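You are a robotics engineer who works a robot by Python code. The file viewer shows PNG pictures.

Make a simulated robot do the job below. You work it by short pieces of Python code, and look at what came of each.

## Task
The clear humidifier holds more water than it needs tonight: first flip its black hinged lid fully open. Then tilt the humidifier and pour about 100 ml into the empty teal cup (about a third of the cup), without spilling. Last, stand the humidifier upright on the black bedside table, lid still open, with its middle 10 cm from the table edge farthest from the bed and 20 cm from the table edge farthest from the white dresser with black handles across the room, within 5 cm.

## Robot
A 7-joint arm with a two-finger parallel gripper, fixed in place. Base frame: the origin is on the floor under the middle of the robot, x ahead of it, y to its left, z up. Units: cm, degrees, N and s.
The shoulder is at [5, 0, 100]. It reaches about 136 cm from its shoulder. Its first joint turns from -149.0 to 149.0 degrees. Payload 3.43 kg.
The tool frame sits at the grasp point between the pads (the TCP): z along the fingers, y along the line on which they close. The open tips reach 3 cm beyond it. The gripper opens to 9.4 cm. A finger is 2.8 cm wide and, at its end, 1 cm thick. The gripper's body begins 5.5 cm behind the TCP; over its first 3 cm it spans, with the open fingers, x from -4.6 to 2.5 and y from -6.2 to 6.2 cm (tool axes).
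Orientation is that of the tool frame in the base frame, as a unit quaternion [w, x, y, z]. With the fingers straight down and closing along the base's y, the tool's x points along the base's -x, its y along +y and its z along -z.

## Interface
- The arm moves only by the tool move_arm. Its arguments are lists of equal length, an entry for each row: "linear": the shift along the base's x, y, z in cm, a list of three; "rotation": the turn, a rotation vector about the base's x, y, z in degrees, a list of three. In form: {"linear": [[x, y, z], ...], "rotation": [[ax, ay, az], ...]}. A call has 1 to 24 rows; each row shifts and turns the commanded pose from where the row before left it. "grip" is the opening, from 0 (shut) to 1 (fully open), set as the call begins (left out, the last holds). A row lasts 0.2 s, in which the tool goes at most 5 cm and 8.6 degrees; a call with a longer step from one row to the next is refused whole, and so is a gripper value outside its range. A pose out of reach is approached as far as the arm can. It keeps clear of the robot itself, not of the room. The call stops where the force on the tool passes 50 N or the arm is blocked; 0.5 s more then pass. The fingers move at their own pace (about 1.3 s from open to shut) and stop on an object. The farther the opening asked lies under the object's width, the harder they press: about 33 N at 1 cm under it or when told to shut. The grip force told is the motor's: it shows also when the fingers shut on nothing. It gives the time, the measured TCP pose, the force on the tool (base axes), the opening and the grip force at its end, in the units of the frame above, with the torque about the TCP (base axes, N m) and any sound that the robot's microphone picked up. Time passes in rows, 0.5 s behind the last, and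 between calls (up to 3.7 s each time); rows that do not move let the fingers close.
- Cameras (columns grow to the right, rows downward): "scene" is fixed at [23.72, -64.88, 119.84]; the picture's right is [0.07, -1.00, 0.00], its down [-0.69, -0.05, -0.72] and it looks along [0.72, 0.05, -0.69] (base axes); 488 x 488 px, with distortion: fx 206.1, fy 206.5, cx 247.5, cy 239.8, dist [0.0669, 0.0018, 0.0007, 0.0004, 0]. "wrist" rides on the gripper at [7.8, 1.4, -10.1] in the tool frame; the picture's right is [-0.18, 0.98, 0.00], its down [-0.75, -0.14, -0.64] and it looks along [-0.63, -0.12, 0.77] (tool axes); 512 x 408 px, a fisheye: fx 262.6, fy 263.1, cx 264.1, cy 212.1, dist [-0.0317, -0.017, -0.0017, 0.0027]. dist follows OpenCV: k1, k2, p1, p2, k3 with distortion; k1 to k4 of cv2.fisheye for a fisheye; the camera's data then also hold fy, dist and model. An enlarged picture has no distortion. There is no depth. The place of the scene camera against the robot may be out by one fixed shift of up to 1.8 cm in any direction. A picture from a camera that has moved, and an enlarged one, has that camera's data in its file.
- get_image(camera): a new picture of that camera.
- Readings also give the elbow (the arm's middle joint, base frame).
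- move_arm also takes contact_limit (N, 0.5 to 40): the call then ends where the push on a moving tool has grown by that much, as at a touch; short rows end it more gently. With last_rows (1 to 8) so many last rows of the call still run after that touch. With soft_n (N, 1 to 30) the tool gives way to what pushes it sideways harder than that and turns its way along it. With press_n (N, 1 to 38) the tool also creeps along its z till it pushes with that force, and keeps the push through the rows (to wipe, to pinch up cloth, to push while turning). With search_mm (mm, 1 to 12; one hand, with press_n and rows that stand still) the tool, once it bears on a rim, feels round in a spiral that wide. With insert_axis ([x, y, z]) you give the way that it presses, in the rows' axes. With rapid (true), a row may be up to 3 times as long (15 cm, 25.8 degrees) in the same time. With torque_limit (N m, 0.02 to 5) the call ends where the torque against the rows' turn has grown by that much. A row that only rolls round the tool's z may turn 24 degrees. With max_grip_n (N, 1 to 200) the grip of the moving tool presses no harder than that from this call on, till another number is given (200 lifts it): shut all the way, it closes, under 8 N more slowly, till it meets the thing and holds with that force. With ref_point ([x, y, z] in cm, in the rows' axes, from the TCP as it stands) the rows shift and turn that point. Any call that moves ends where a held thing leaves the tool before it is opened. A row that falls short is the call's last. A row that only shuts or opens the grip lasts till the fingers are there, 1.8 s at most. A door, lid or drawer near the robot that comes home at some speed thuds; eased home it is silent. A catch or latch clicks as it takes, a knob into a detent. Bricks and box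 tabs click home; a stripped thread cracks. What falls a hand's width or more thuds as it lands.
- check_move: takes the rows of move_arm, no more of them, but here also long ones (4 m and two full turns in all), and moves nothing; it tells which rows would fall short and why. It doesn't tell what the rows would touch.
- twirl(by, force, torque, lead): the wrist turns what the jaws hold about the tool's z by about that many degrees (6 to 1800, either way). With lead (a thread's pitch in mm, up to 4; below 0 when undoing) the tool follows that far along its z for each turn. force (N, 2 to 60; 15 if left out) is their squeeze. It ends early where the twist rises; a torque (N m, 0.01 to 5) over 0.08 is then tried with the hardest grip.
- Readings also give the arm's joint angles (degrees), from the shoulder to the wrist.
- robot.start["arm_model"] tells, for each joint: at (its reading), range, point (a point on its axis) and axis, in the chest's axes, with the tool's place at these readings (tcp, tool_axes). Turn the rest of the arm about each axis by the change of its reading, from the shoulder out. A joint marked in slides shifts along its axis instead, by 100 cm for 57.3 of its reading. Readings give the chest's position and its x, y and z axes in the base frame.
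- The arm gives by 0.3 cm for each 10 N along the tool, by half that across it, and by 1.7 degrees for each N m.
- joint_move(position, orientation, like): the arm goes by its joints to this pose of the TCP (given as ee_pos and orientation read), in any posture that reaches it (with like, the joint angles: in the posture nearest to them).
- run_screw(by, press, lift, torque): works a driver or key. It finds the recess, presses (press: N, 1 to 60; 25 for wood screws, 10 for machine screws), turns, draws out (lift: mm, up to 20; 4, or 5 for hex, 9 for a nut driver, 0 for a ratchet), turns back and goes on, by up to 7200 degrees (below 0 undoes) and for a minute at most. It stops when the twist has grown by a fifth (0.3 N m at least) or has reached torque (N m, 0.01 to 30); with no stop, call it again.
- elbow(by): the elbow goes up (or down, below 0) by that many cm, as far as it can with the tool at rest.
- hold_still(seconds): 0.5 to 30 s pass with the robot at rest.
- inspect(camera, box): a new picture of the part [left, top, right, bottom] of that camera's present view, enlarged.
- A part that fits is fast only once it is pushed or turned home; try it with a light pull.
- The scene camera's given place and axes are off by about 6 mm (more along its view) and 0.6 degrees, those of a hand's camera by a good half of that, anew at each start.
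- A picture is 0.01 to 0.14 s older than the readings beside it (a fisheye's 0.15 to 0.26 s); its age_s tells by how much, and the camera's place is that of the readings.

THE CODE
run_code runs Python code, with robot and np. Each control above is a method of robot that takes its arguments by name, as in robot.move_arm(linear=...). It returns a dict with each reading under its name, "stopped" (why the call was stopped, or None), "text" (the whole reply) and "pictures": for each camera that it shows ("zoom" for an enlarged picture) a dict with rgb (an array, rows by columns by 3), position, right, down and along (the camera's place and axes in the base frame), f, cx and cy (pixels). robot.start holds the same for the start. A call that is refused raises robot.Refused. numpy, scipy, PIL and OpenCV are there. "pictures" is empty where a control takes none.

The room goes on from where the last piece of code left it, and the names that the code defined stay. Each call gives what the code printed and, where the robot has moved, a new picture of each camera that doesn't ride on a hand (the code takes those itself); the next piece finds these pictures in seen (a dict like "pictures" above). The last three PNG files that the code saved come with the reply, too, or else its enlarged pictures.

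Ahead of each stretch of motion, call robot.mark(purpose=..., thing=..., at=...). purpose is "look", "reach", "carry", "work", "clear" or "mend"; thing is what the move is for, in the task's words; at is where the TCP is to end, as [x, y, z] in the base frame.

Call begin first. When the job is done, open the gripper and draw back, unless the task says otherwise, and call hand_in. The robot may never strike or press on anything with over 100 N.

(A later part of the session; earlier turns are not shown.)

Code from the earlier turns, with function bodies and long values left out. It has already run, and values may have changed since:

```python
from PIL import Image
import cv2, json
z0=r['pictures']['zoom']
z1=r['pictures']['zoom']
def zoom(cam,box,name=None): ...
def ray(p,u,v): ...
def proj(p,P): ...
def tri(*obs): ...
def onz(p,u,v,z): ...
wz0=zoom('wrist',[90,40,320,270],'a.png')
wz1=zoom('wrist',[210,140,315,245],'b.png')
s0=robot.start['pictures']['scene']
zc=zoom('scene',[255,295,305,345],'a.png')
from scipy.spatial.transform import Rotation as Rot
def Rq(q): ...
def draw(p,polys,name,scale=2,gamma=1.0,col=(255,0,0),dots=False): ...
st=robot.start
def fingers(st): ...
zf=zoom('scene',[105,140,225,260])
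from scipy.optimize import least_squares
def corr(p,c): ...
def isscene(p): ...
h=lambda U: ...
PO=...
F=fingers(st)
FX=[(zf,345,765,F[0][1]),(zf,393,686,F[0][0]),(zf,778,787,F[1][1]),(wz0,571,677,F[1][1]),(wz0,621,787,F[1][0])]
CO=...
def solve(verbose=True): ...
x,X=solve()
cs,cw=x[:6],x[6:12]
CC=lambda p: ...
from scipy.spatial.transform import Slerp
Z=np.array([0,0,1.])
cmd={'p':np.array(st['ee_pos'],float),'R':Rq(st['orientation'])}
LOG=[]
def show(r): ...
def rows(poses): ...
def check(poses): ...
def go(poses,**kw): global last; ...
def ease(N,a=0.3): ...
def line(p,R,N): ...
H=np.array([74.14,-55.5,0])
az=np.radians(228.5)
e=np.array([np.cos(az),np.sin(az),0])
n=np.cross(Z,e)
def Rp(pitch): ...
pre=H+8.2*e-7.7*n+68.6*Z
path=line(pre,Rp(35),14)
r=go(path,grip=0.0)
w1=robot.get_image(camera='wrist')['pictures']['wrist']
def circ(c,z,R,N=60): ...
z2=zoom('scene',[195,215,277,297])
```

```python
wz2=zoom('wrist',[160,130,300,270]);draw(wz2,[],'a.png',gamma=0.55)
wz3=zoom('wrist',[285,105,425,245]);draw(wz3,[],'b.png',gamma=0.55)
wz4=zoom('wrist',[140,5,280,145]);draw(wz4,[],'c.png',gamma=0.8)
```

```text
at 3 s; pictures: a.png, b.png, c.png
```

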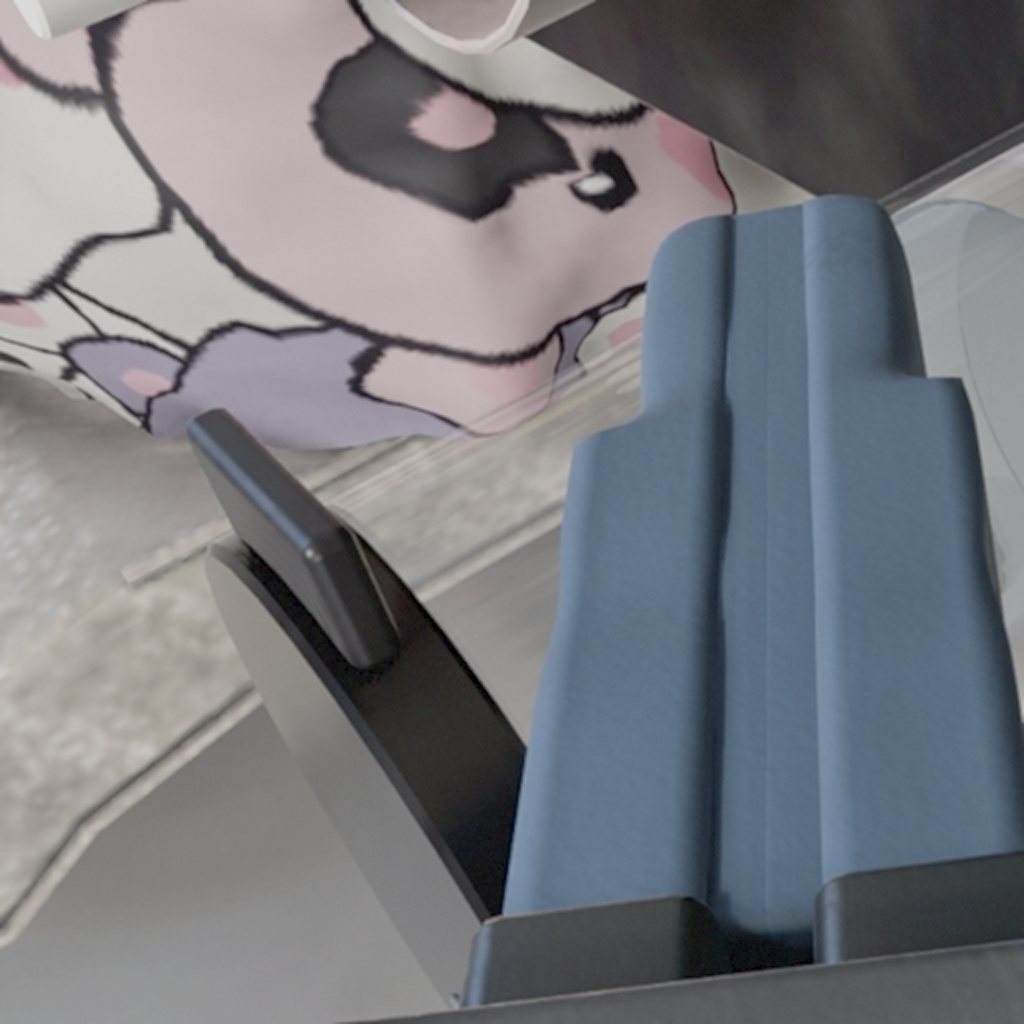

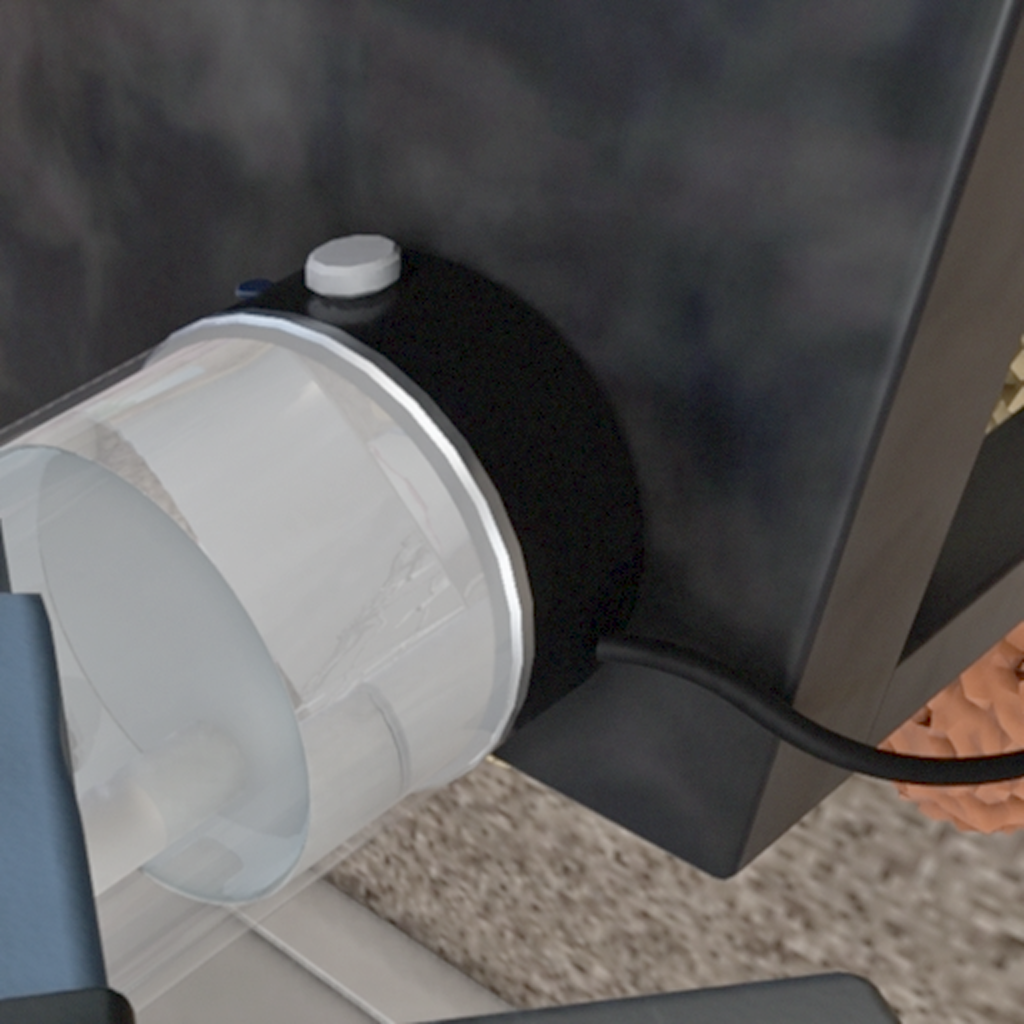

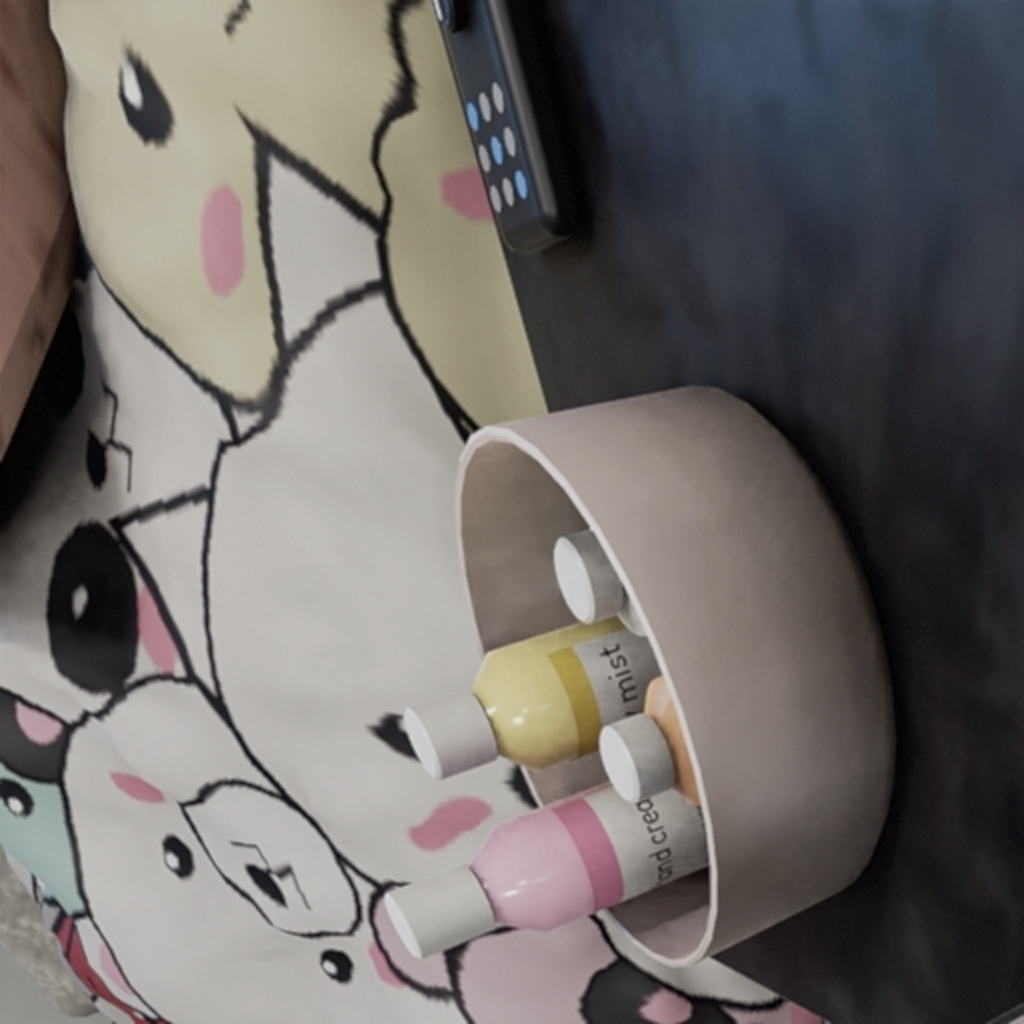

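```python
PO['t1'].append((wz2,310,556));PO['t2'].append((wz2,190,425))
PO['t1b']=[(z1,557,450),(wz2,350,536)]
PO['A'].append((wz3,728,878));PO['button'].append((wz3,353,250));PO['pink'].append((wz4,402,923))
PO['yel']=[(z0,537,190),(wz4,422,744)];PO['org']=[(z0,463,261),(wz4,619,763)];PO['wh']=[(z0,531,289),(wz4,573,580)]
PO['key']=[(z0,686,353),(wz0,415,788),(wz4,497,150)]
CO['lid'][1].append((wz2,[(207,555),(290,640),(400,795),(475,912)]))
CO['ring'][1].append((wz3,[(240,311),(330,330),(420,397),(490,495),(526,620),(505,725)]))
CO['bot'][1].append((wz3,[(440,257),(530,308),(600,390),(643,520),(630,625)]))
CO['water'][1].append((wz3,[(50,447),(130,485),(220,575),(290,710),(308,810),(280,885),(220,903),(150,875)]))
for k in ['lid']:
    CO[k][1].pop()
x,X=solve();cs,cw=x[:6],x[6:12]
H=np.array([*x[12:14],0]);d=X['t2']-X['t1'];m=(X['t1']+X['t2'])/2-H
print(np.degrees(np.arctan2(d[1],d[0])),np.linalg.norm(d),np.degrees(np.arctan2(m[1],m[0]))%360,np.linalg.norm(m[:2]))
for k in['t1','t2','t1b','hinge','nozzle','button']: print(k,(X[k]-H)@e,(X[k]-H)@n,X[k][2])
```

```text
cost 38.36614726302413 250
cs [ 0.02 -0.28 -0.25 -0.43 -0.6  -0.15] cw [ 0.1  -0.17 -0.06 -0.08 -0.11  0.18]
hum [ 74.81 -55.52] cup [ 53.18 -71.53] zt 50.77970080043601 sd [0.15 0.05 0.16 0.11 0.2 ]
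A [ 73.15 -45.9   50.75]
B [ 41.91 -77.31  50.79]
C [  72.42 -107.75   50.78]
nozzle [ 76.62 -53.19  70.86]
t1 [ 69.03 -59.18  70.28]
t2 [ 72.   -61.69  70.29]
red [  70.85 -100.42   53.64]
blue [ 72.8  -98.5   53.54]
pink [ 87.55 -75.3   66.7 ]
hinge [ 76.18 -49.46  69.56]
button [ 71.09 -59.83  52.68]
t1b [ 69.12 -59.2   69.81]
yel [ 85.92 -79.93  63.23]
org [ 81.78 -74.59  59.19]
wh [ 80.58 -79.83  57.83]
key [ 78.92 -92.32  53.26]
lid [70.53  5.21]
ring [54.21  5.15]
bot [50.82  5.07]
water [59.18  4.75]
rim [61.24  3.65]
cbot [50.78  3.28]
-40.28747227331182 3.887104706289916 228.87857265864906 6.526957792192751
t1 6.567942827906439 -1.8999895417354746 70.28352854942999
t2 6.485687810554712 1.9862405642876946 70.2892445638478
t1b 6.523691690435383 -1.8208472154267068 69.80868890181141
hinge -5.450513417403794 -2.9810883088379794 69.56352762707857
nozzle -2.9492594623189596 -0.18180470386721118 70.8622148325154
button 5.687199425972304 0.07277641866065405 52.68395095210856
at 3 s; pictures: none, as the robot has not moved
```

```python
az=np.radians(228.9);e=np.array([np.cos(az),np.sin(az),0]);n=np.cross(Z,e)
K=np.array([-1.4,-1.0,1.3]);HE,HZ=-5.45,69.56
def kpose(ke,kn,kz,pitch=35):
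    R=Rp(pitch);return (H+ke*e+kn*n+kz*Z-R.apply(K),R)
def arc(phi,rad,pitch=35,kn=-1.9):
    a=np.radians(phi);return kpose(HE+rad*np.cos(a),kn,HZ+rad*np.sin(a),pitch)
k0=cmd['p']+cmd['R'].apply(K)-H;print(k0@e,k0@n,k0[2])
path=[kpose(7.0,-6.0,68.65),kpose(6.3,-5.0,68.65),kpose(5.8,-3.8,68.7),kpose(5.5,-2.6,68.75),kpose(5.45,-1.9,69.0)]
path2=[arc(p,r_) for p,r_ in[(-1,10.9),(1,10.9),(3,10.88),(5.5,10.85),(8,10.8),(11,10.75),(14,10.75),(17,10.7),(20,10.65),(23,10.6),(26,10.55),(29,10.5),(32,10.5),(35,10.5)]]
robot.mark(purpose='reach',thing='tab of the black hinged lid',at=[float(v) for v in path[-1][0]])
r=go(path)
wa=robot.get_image(camera='wrist')['pictures']['wrist']
k1=np.array(r['ee_pos'])+Rq(r['orientation']).apply(K)-H;print(k1@e,k1@n,k1[2])
if not r['stopped'] and np.linalg.norm(r['wrist_force'])<1.8:
    robot.mark(purpose='work',thing='black hinged lid',at=[float(v) for v in path2[-1][0]])
    r=go(path2,contact_limit=2.5);print(r['text'])
wb=robot.get_image(camera='wrist')['pictures']['wrist']
draw(wa,[],'a.png',gamma=0.6);draw(CC(wb),[circ(H,54.21,5.15)],'b.png',gamma=0.6)
z2=zoom('scene',[185,195,285,295]);draw(CC(z2),[circ(H,54.21,5.15)],'c.png',gamma=0.6)
```

```text
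7.179274413632925 -6.624711207505203 68.67350267703263
t 4.6 pos [67.53, -58.45, 68.89] F [0.0, -0.7, -0.4] T [-0.02, -0.02, -0.01] open 0.02 23.2 J [43.6, 74.2, 6.7, 5.9, 6.5, -19.4, -97.5] stop None []
5.58915964567791 -1.919949283170172 68.9641836320399
t 8.1 pos [69.01, -56.66, 75.55] F [-1.2, -1.4, 0.3] T [0.01, 0.02, -0.04] open 0.02 23.3 J [41.7, 79.4, 6.2, 5.4, 1.4, -24.4, -91.5] stop None []
time_s: 8.1
ee_pos: [69.01, -56.66, 75.55]
orientation: [0.193, -0.365, 0.808, -0.42]
wrist_force: [-1.2, -1.4, 0.3]
wrist_torque: [0.01, 0.02, -0.04]
opening: 0.02
grasp_force: 23.3
joint angles: [41.7, 79.4, 6.2, 5.4, 1.4, -24.4, -91.5]
elbow: [49.16, -39.05, 88.86]
joints allow a turn about the tool's z of: [260.0, -80.0]
chest position: [0.02, -0.07, 100.03]
chest axes: [[1.0, 0.0, 0.0001], [0.0, 1.0, 0.0], [-0.0001, 0.0, 1.0]]
at 8 s; pictures: scene, a.png, b.png, c.png
```

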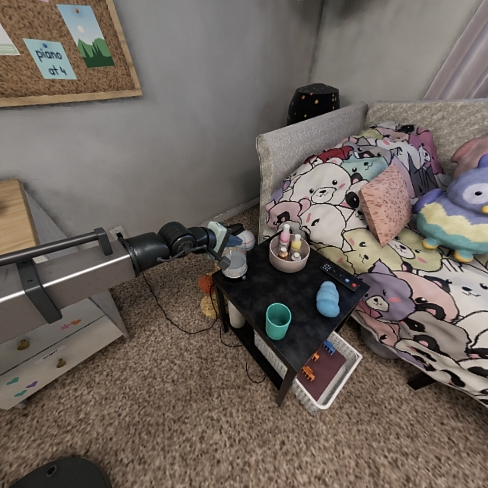

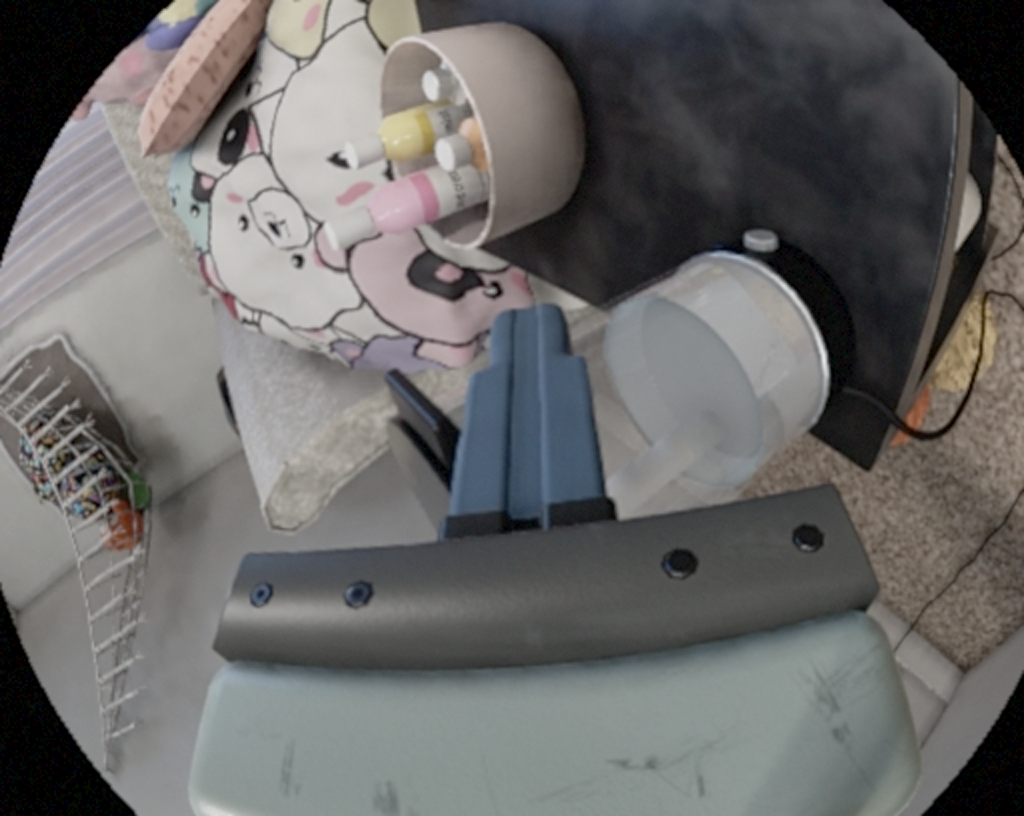

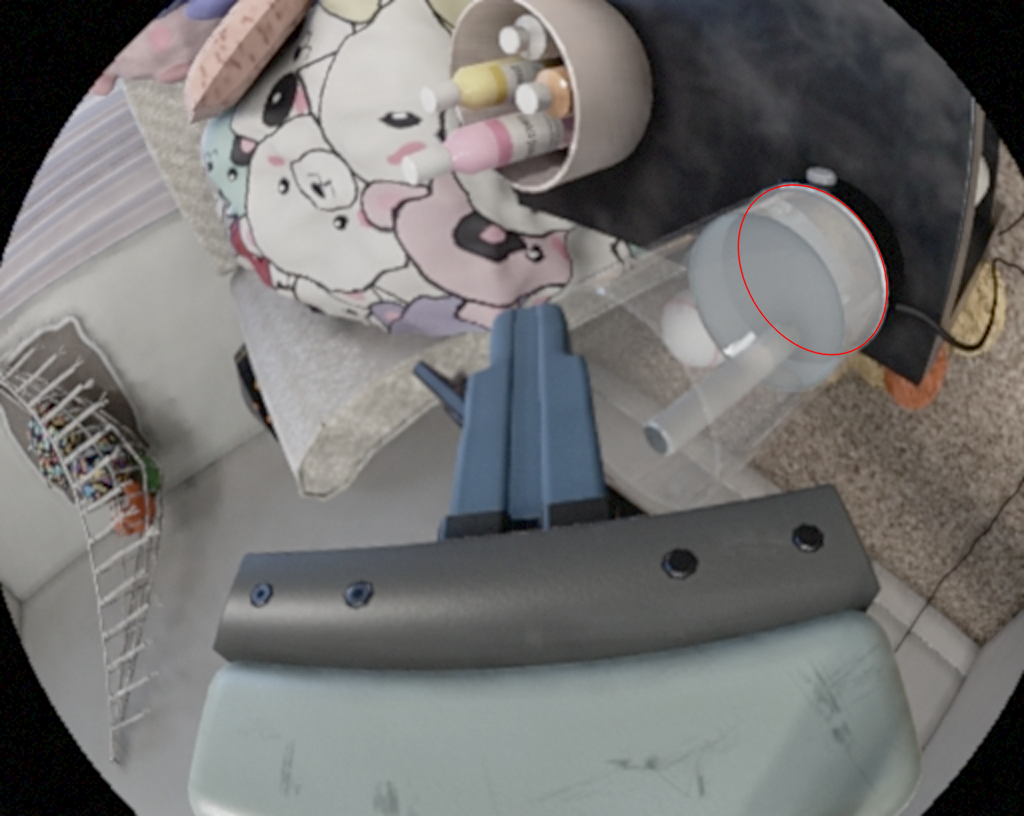

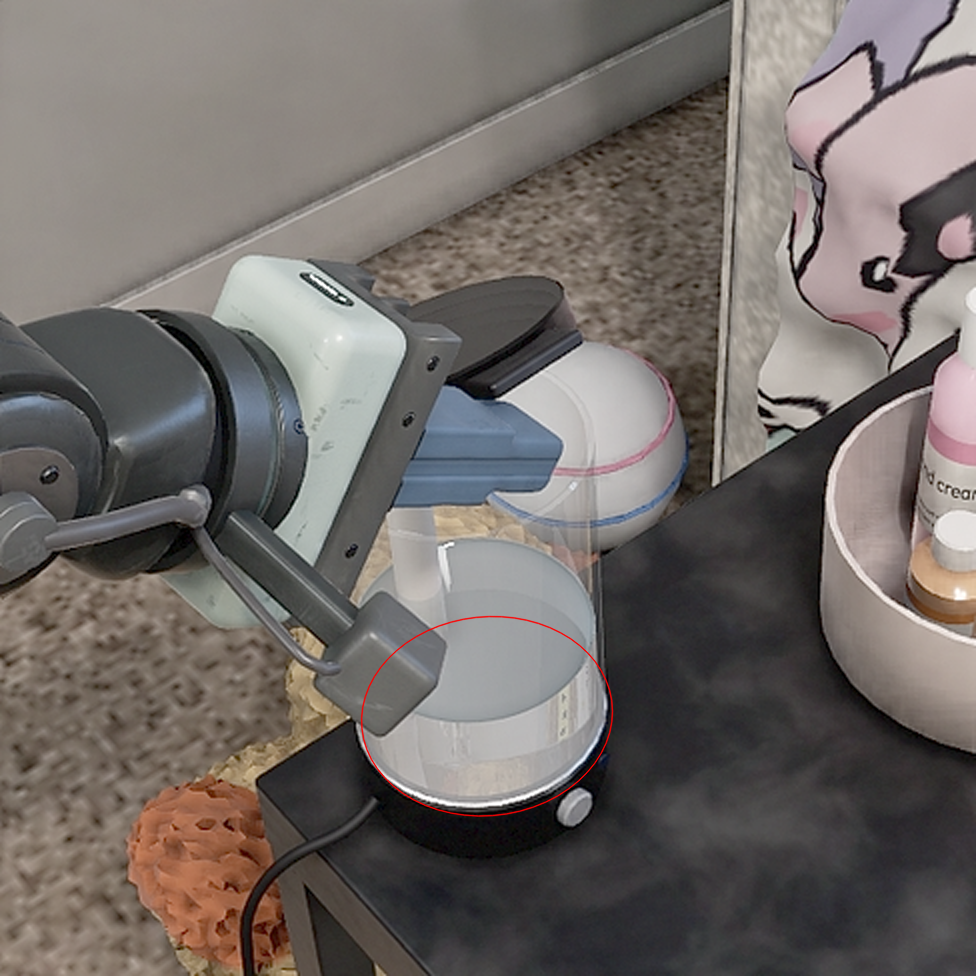

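```python
r=robot.hold_still(seconds=1.0);print(r['text'])
z3=zoom('scene',[195,215,277,297])
g=lambda p:(255*(p['rgb'].mean(2)/255)**0.6).astype(np.uint8)
def diff(p,q,name): Image.fromarray(cv2.resize(np.stack([g(p),g(q),g(q)],2),None,fx=2,fy=2,interpolation=cv2.INTER_CUBIC)).save(name)
diff(z1,z3,'a.png')
wz5=zoom('wrist',[250,70,460,280]);draw(CC(wz5),[circ(H,54.21,5.15),circ(H,69.3,5.1)],'b.png',gamma=0.8,dots=True)
```

```text
time_s: 9.1
ee_pos: [69.01, -56.65, 75.53]
orientation: [0.193, -0.365, 0.808, -0.42]
wrist_force: [-1.2, -0.3, 0.8]
mean force: [-1.09, -0.79, 0.58]
wrist_torque: [-0.02, -0.01, -0.04]
opening: 0.02
grasp_force: 22.8
joint angles: [41.7, 79.4, 6.2, 5.4, 1.4, -24.4, -91.5]
elbow: [49.16, -39.05, 88.86]
chest position: [0.02, -0.07, 100.03]
chest axes: [[1.0, 0.0, 0.0], [0.0, 1.0, 0.0], [0.0, 0.0, 1.0]]
at 9 s; pictures: scene, a.png, b.png
```

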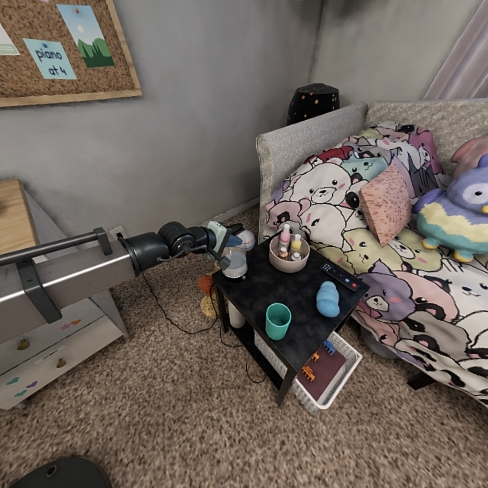

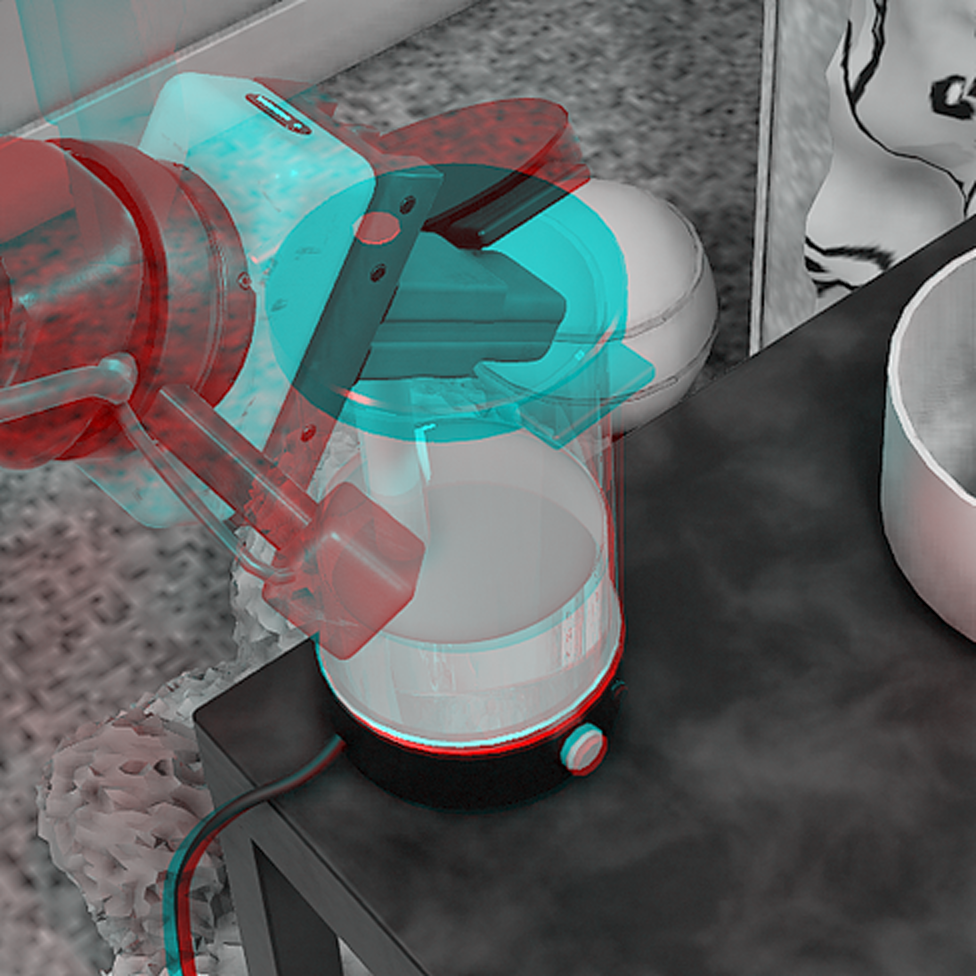

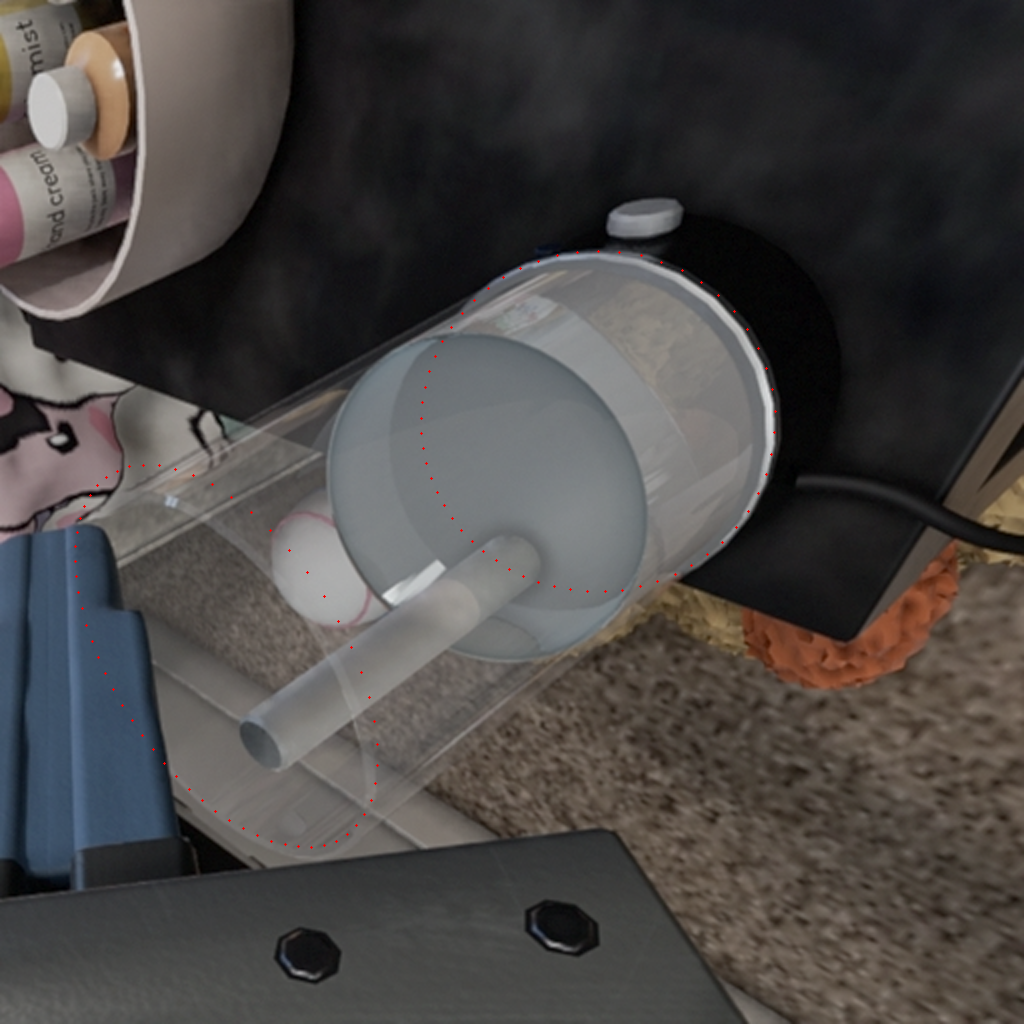

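```python
path=[arc(p,r_) for p,r_ in[(37,10.7),(40,10.85),(44,10.9),(48,10.9),(52,10.9),(56,10.9),(60,10.9),(64,10.9),(68,10.9),(72,10.9),(76,10.9),(80,10.9),(83,10.9)]]
robot.mark(purpose='work',thing='black hinged lid',at=[float(v) for v in path[-1][0]])
r=go(path,contact_limit=2.5)
wb=robot.get_image(camera='wrist')['pictures']['wrist']
draw(CC(wb),[circ(H,54.21,5.15),circ(H,69.3,5.1)],'b.png',gamma=0.6,dots=True)
z3=zoom('scene',[195,215,277,297]);diff(z1,z3,'a.png')
z2=zoom('scene',[180,185,280,285]);draw(CC(z2),[],'c.png',gamma=0.6)
```

```text
t 13.1 pos [73.76, -51.13, 80.34] F [1.3, -0.7, -0.4] T [-0.01, -0.02, 0.01] open 0.02 22.5 J [35.6, 83.3, 6.1, 5.3, -9.1, -28.8, -78.8] stop None []
at 14 s; pictures: scene, b.png, a.png, c.png
```

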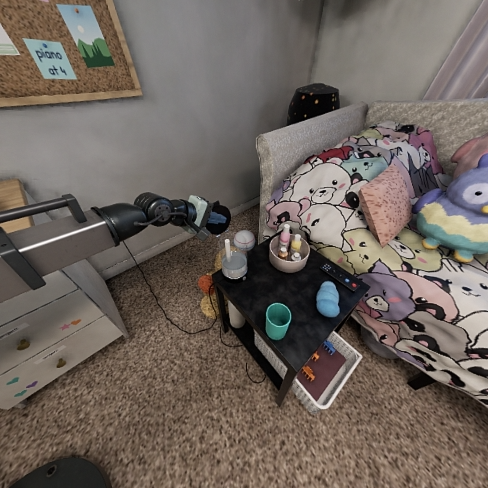

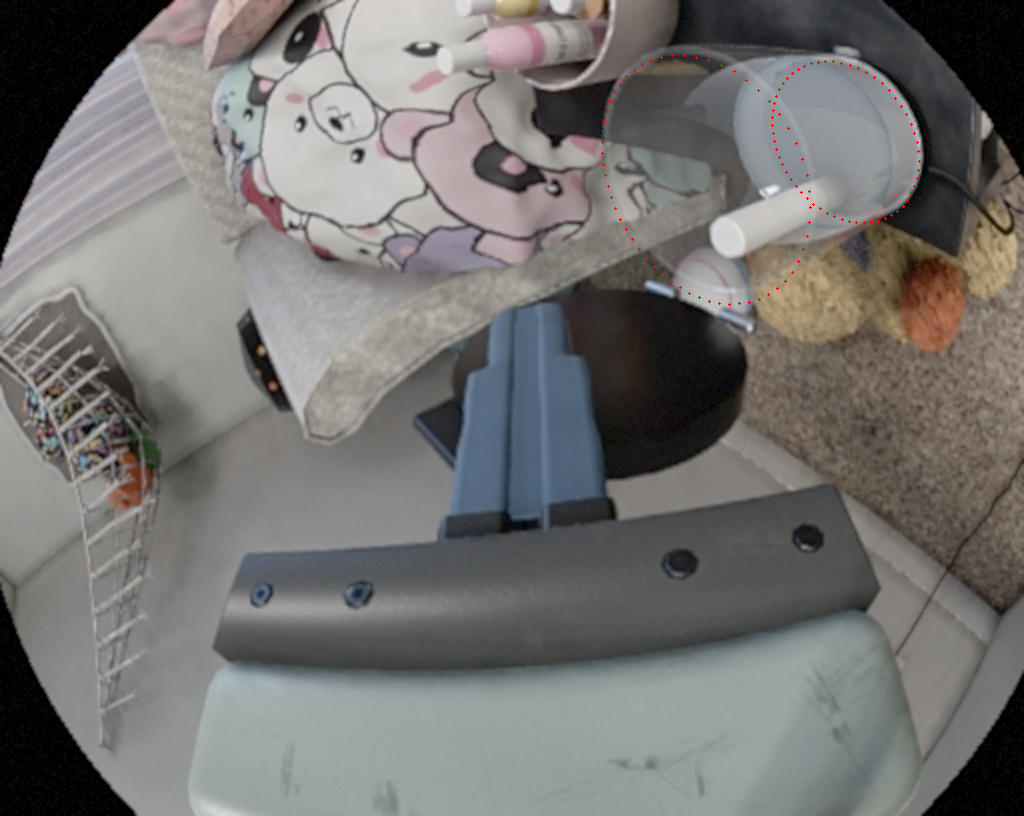

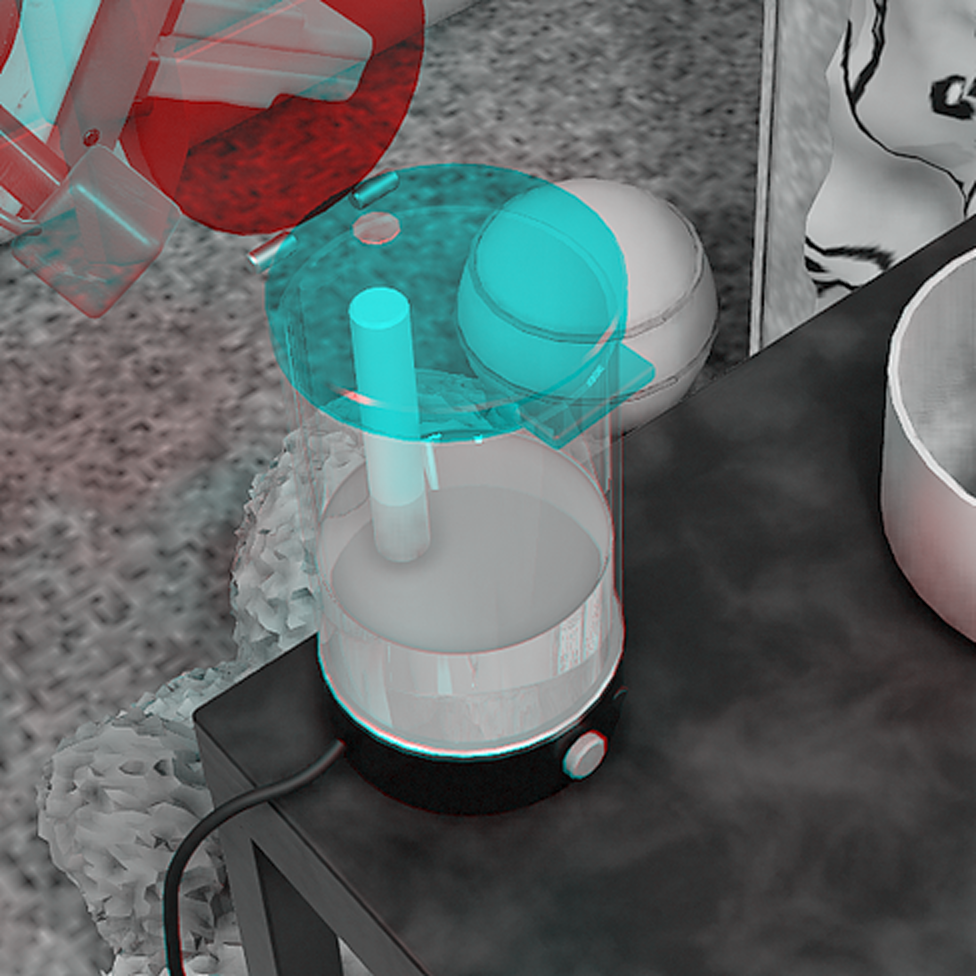

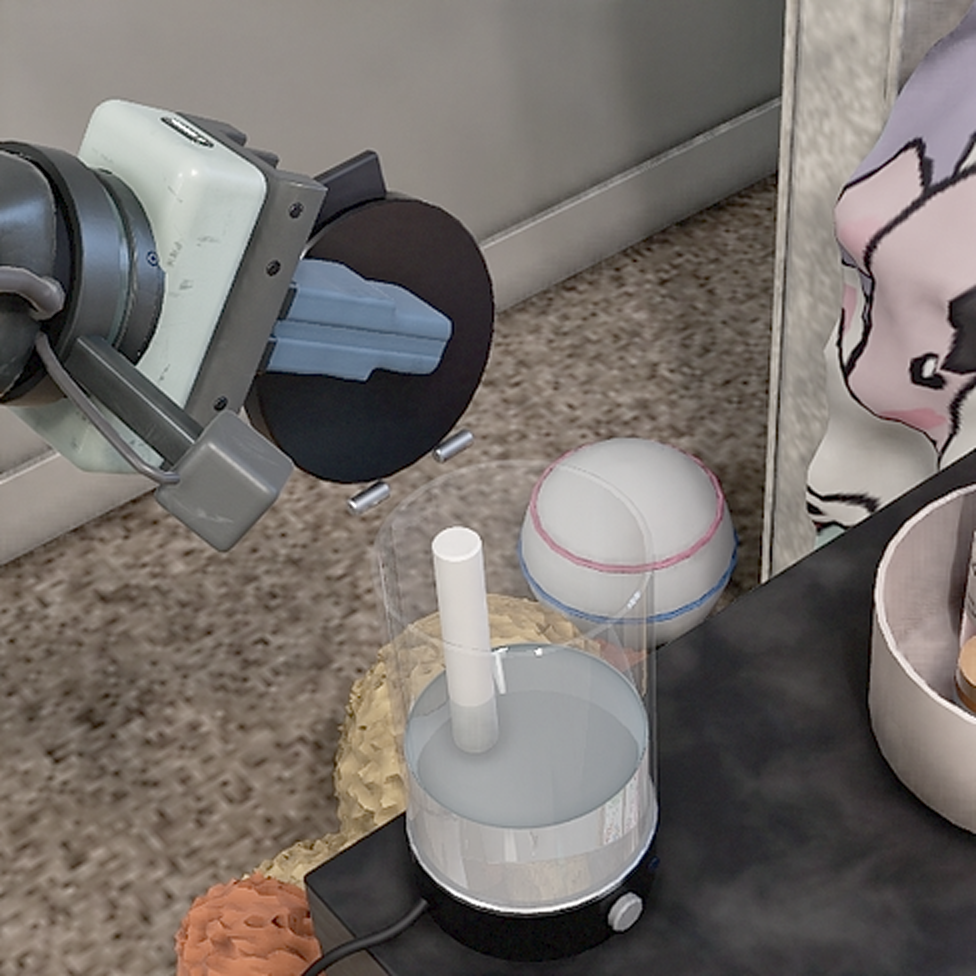

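```python
def lidang(p,U,V):
    o,d=ray(CC(p),*h((U,V)));Q=o+d*(1.97-(o-H)@n)/(d@n)-H
    a,b=Q@e-HE,Q[2]-HZ;return np.degrees(np.arctan2(b,a))-1.2,np.hypot(a,b)
print(lidang(z2,376,153))
zref=z2
def shift(p,q,box):
    l,t,rr,b=box;T=g(p)[t:b,l:rr];m=cv2.matchTemplate(g(q)[t-20:b+20,l-20:rr+20],T,cv2.TM_CCOEFF_NORMED)
    _,s,_,(i,j)=cv2.minMaxLoc(m);return i-20,j-20,round(s,2)
Lc=np.array([-1.4,1.0,3.0])
l0=cmd['p']+cmd['R'].apply(Lc)-H;Lr=np.hypot(l0@e-HE,l0[2]-HZ);La=np.degrees(np.arctan2(l0[2]-HZ,l0@e-HE));Ln=l0@n;print(Lr,La,Ln)
def larc(phi,rad=Lr,pitch=35):
    a=np.radians(phi);R=Rp(pitch);return (H+(HE+rad*np.cos(a))*e+Ln*n+(HZ+rad*np.sin(a))*Z-R.apply(Lc),R)
path=[larc(p) for p in (84,88,92,96,99)]
robot.mark(purpose='work',thing='black hinged lid',at=[float(v) for v in path[-1][0]])
r=go(path,contact_limit=2.5)
z2=zoom('scene',[180,185,280,285]);draw(CC(z2),[],'c.png',gamma=0.6);print(shift(zref,z2,(210,258,248,300)))
wb=robot.get_image(camera='wrist')['pictures']['wrist']
draw(CC(wb),[circ(H,54.21,5.15),circ(H,69.3,5.1)],'b.png',gamma=0.6,dots=True)
```

```text
(np.float64(103.60235487684588), np.float64(11.890724456905355))
8.31219965931004 80.80410942855175 -1.654594397410801
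t 15.1 pos [75.46, -49.17, 80.48] F [-0.6, -0.8, -0.3] T [-0.03, -0.01, -0.02] open 0.02 22.6 J [33.5, 83.3, 6.2, 5.4, -12.6, -29.2, -74.5] stop None []
(0, 0, 1.0)
at 15 s; pictures: scene, c.png, b.png
```

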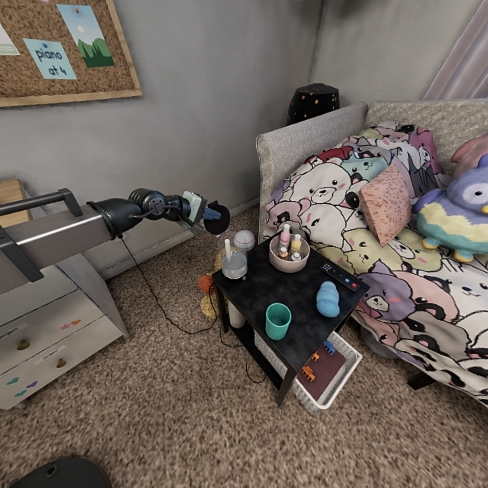

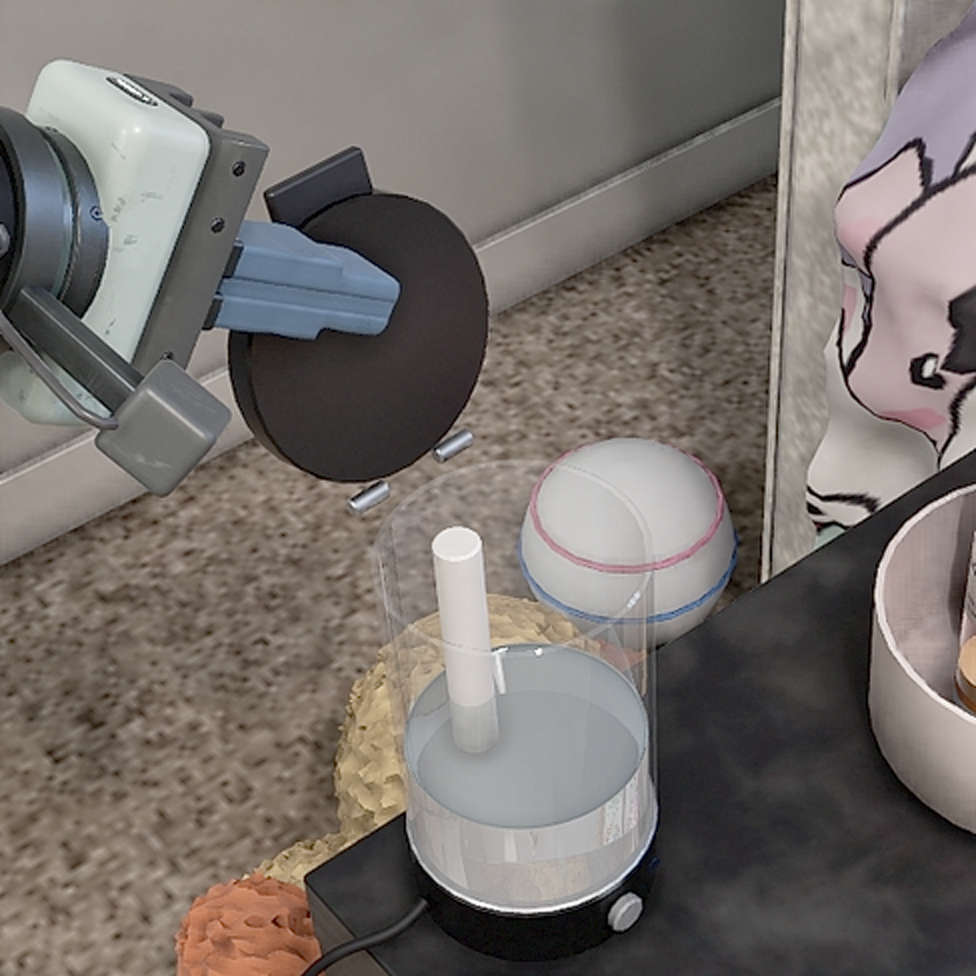

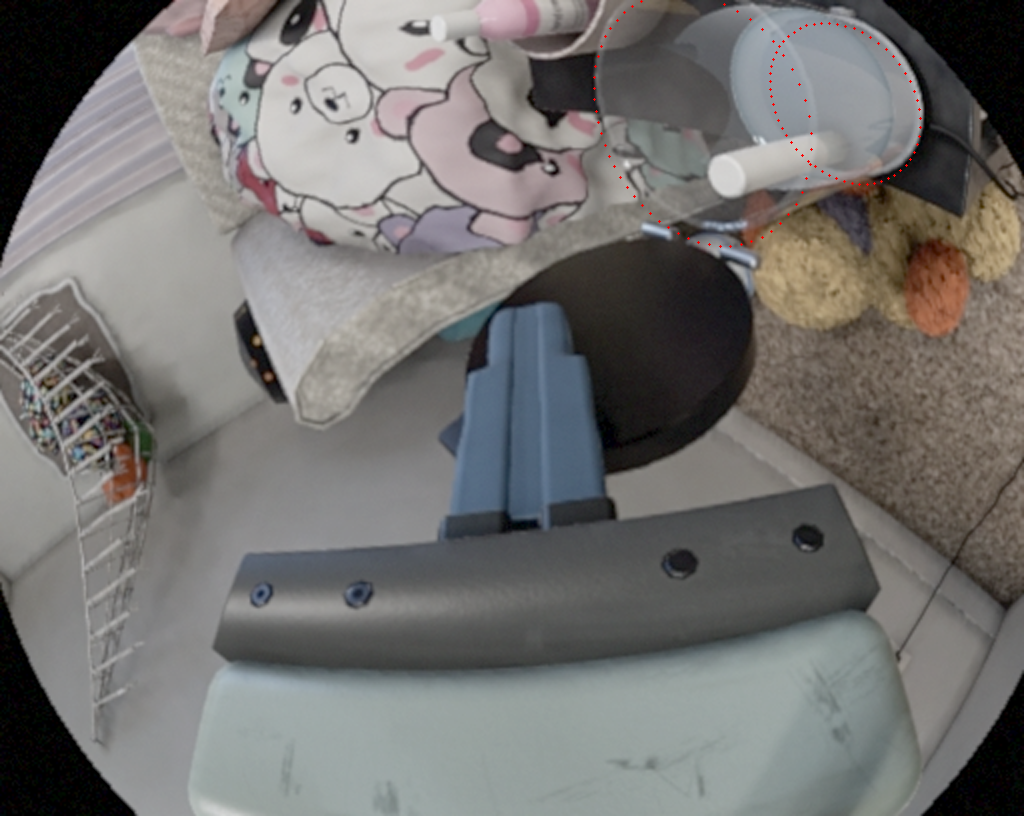

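```python
print(lidang(z2,360,148));za=z2
r=robot.hold_still(seconds=1.5);show(r)
z2=zoom('scene',[180,185,280,285]);diff(za,z2,'a.png')
z4=zoom('scene',[195,192,245,242]);draw(z4,[],'b.png',gamma=0.5)
```

```text
(np.float64(108.16410559896559), np.float64(11.943452948296683))
t 16.6 pos [75.45, -49.18, 80.48] F [-0.2, 0.4, -0.5] T [-0.04, 0.01, -0.02] open 0.02 22.9 J [33.5, 83.3, 6.2, 5.4, -12.6, -29.2, -74.5] stop None [('mean force', [0.0, 0.08, 0.05])]
at 17 s; pictures: scene, a.png, b.png
```

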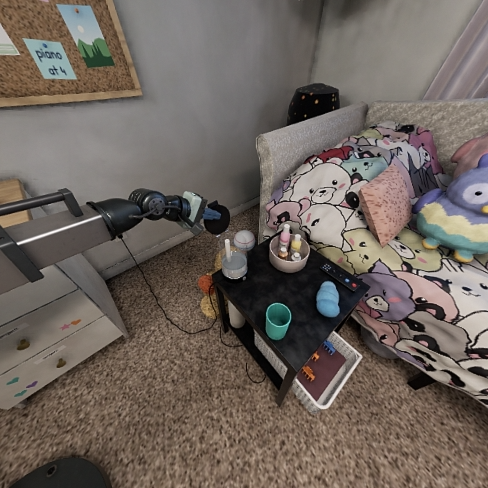

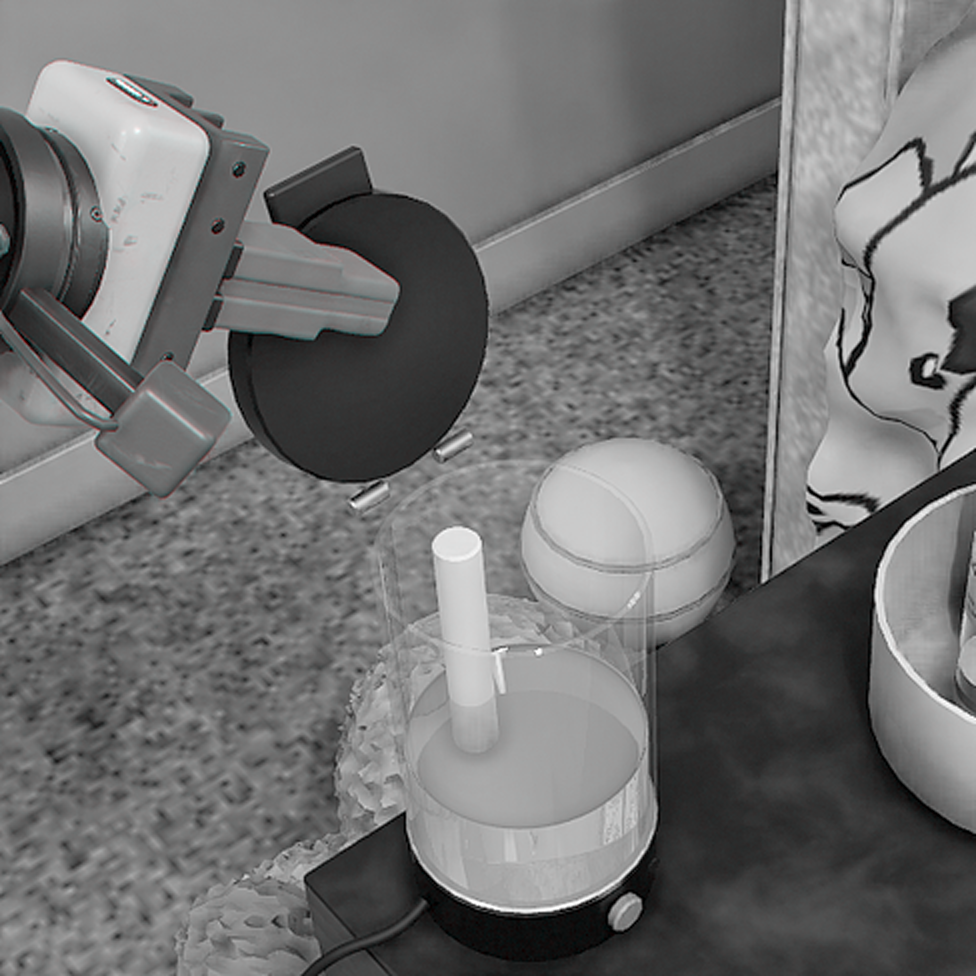

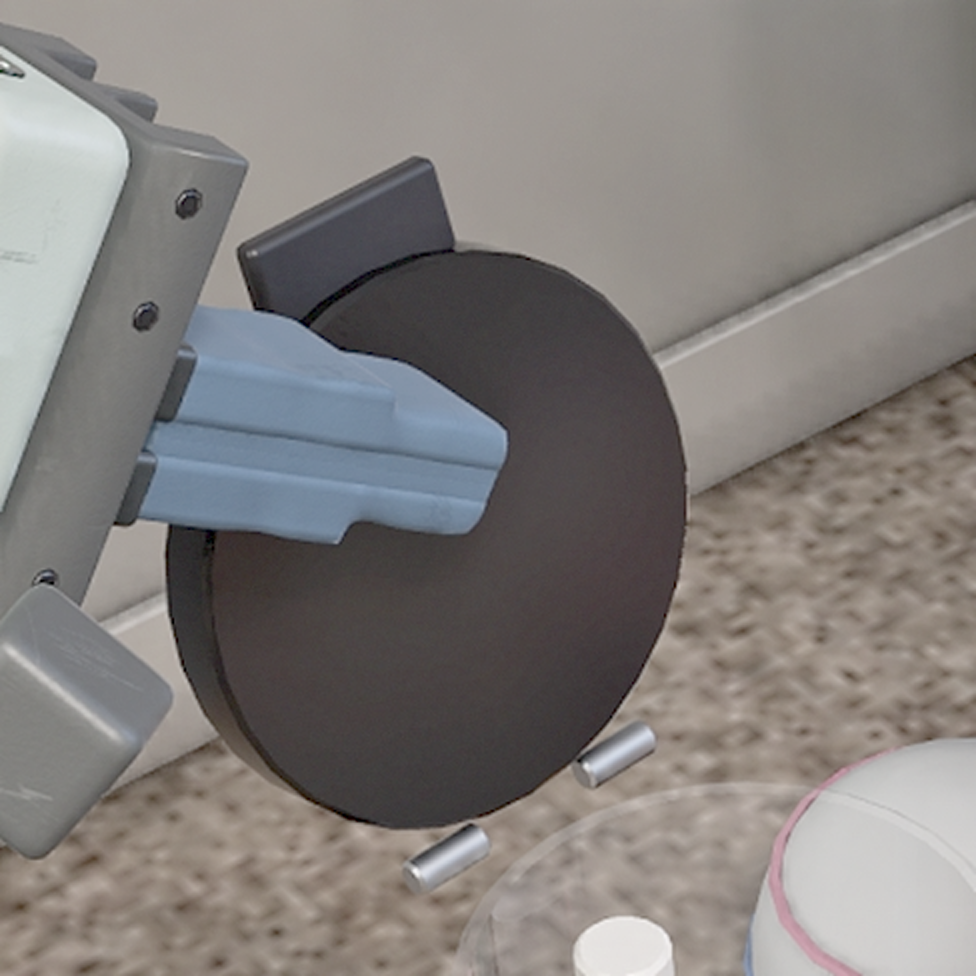

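```python
path=[larc(p) for p in (102,105,107.5,109.5,111)]
robot.mark(purpose='work',thing='black hinged lid',at=[float(v) for v in path[-1][0]])
r=go(path,contact_limit=2.5)
z2=zoom('scene',[180,185,280,285]);diff(za,z2,'a.png');print(shift(zref,z2,(210,258,248,300)),shift(za,z2,(150,68,190,92)))
```

```text
t 17.9 pos [76.66, -47.93, 79.97] F [-0.8, -1.0, 1.8] T [-0.02, -0.03, -0.02] open 0.02 23.2 J [32.1, 83.0, 6.2, 5.5, -15.0, -29.2, -71.6] stop None []
(-8, -6, 0.94) (-14, -6, 0.98)
at 18 s; pictures: scene, a.png
```

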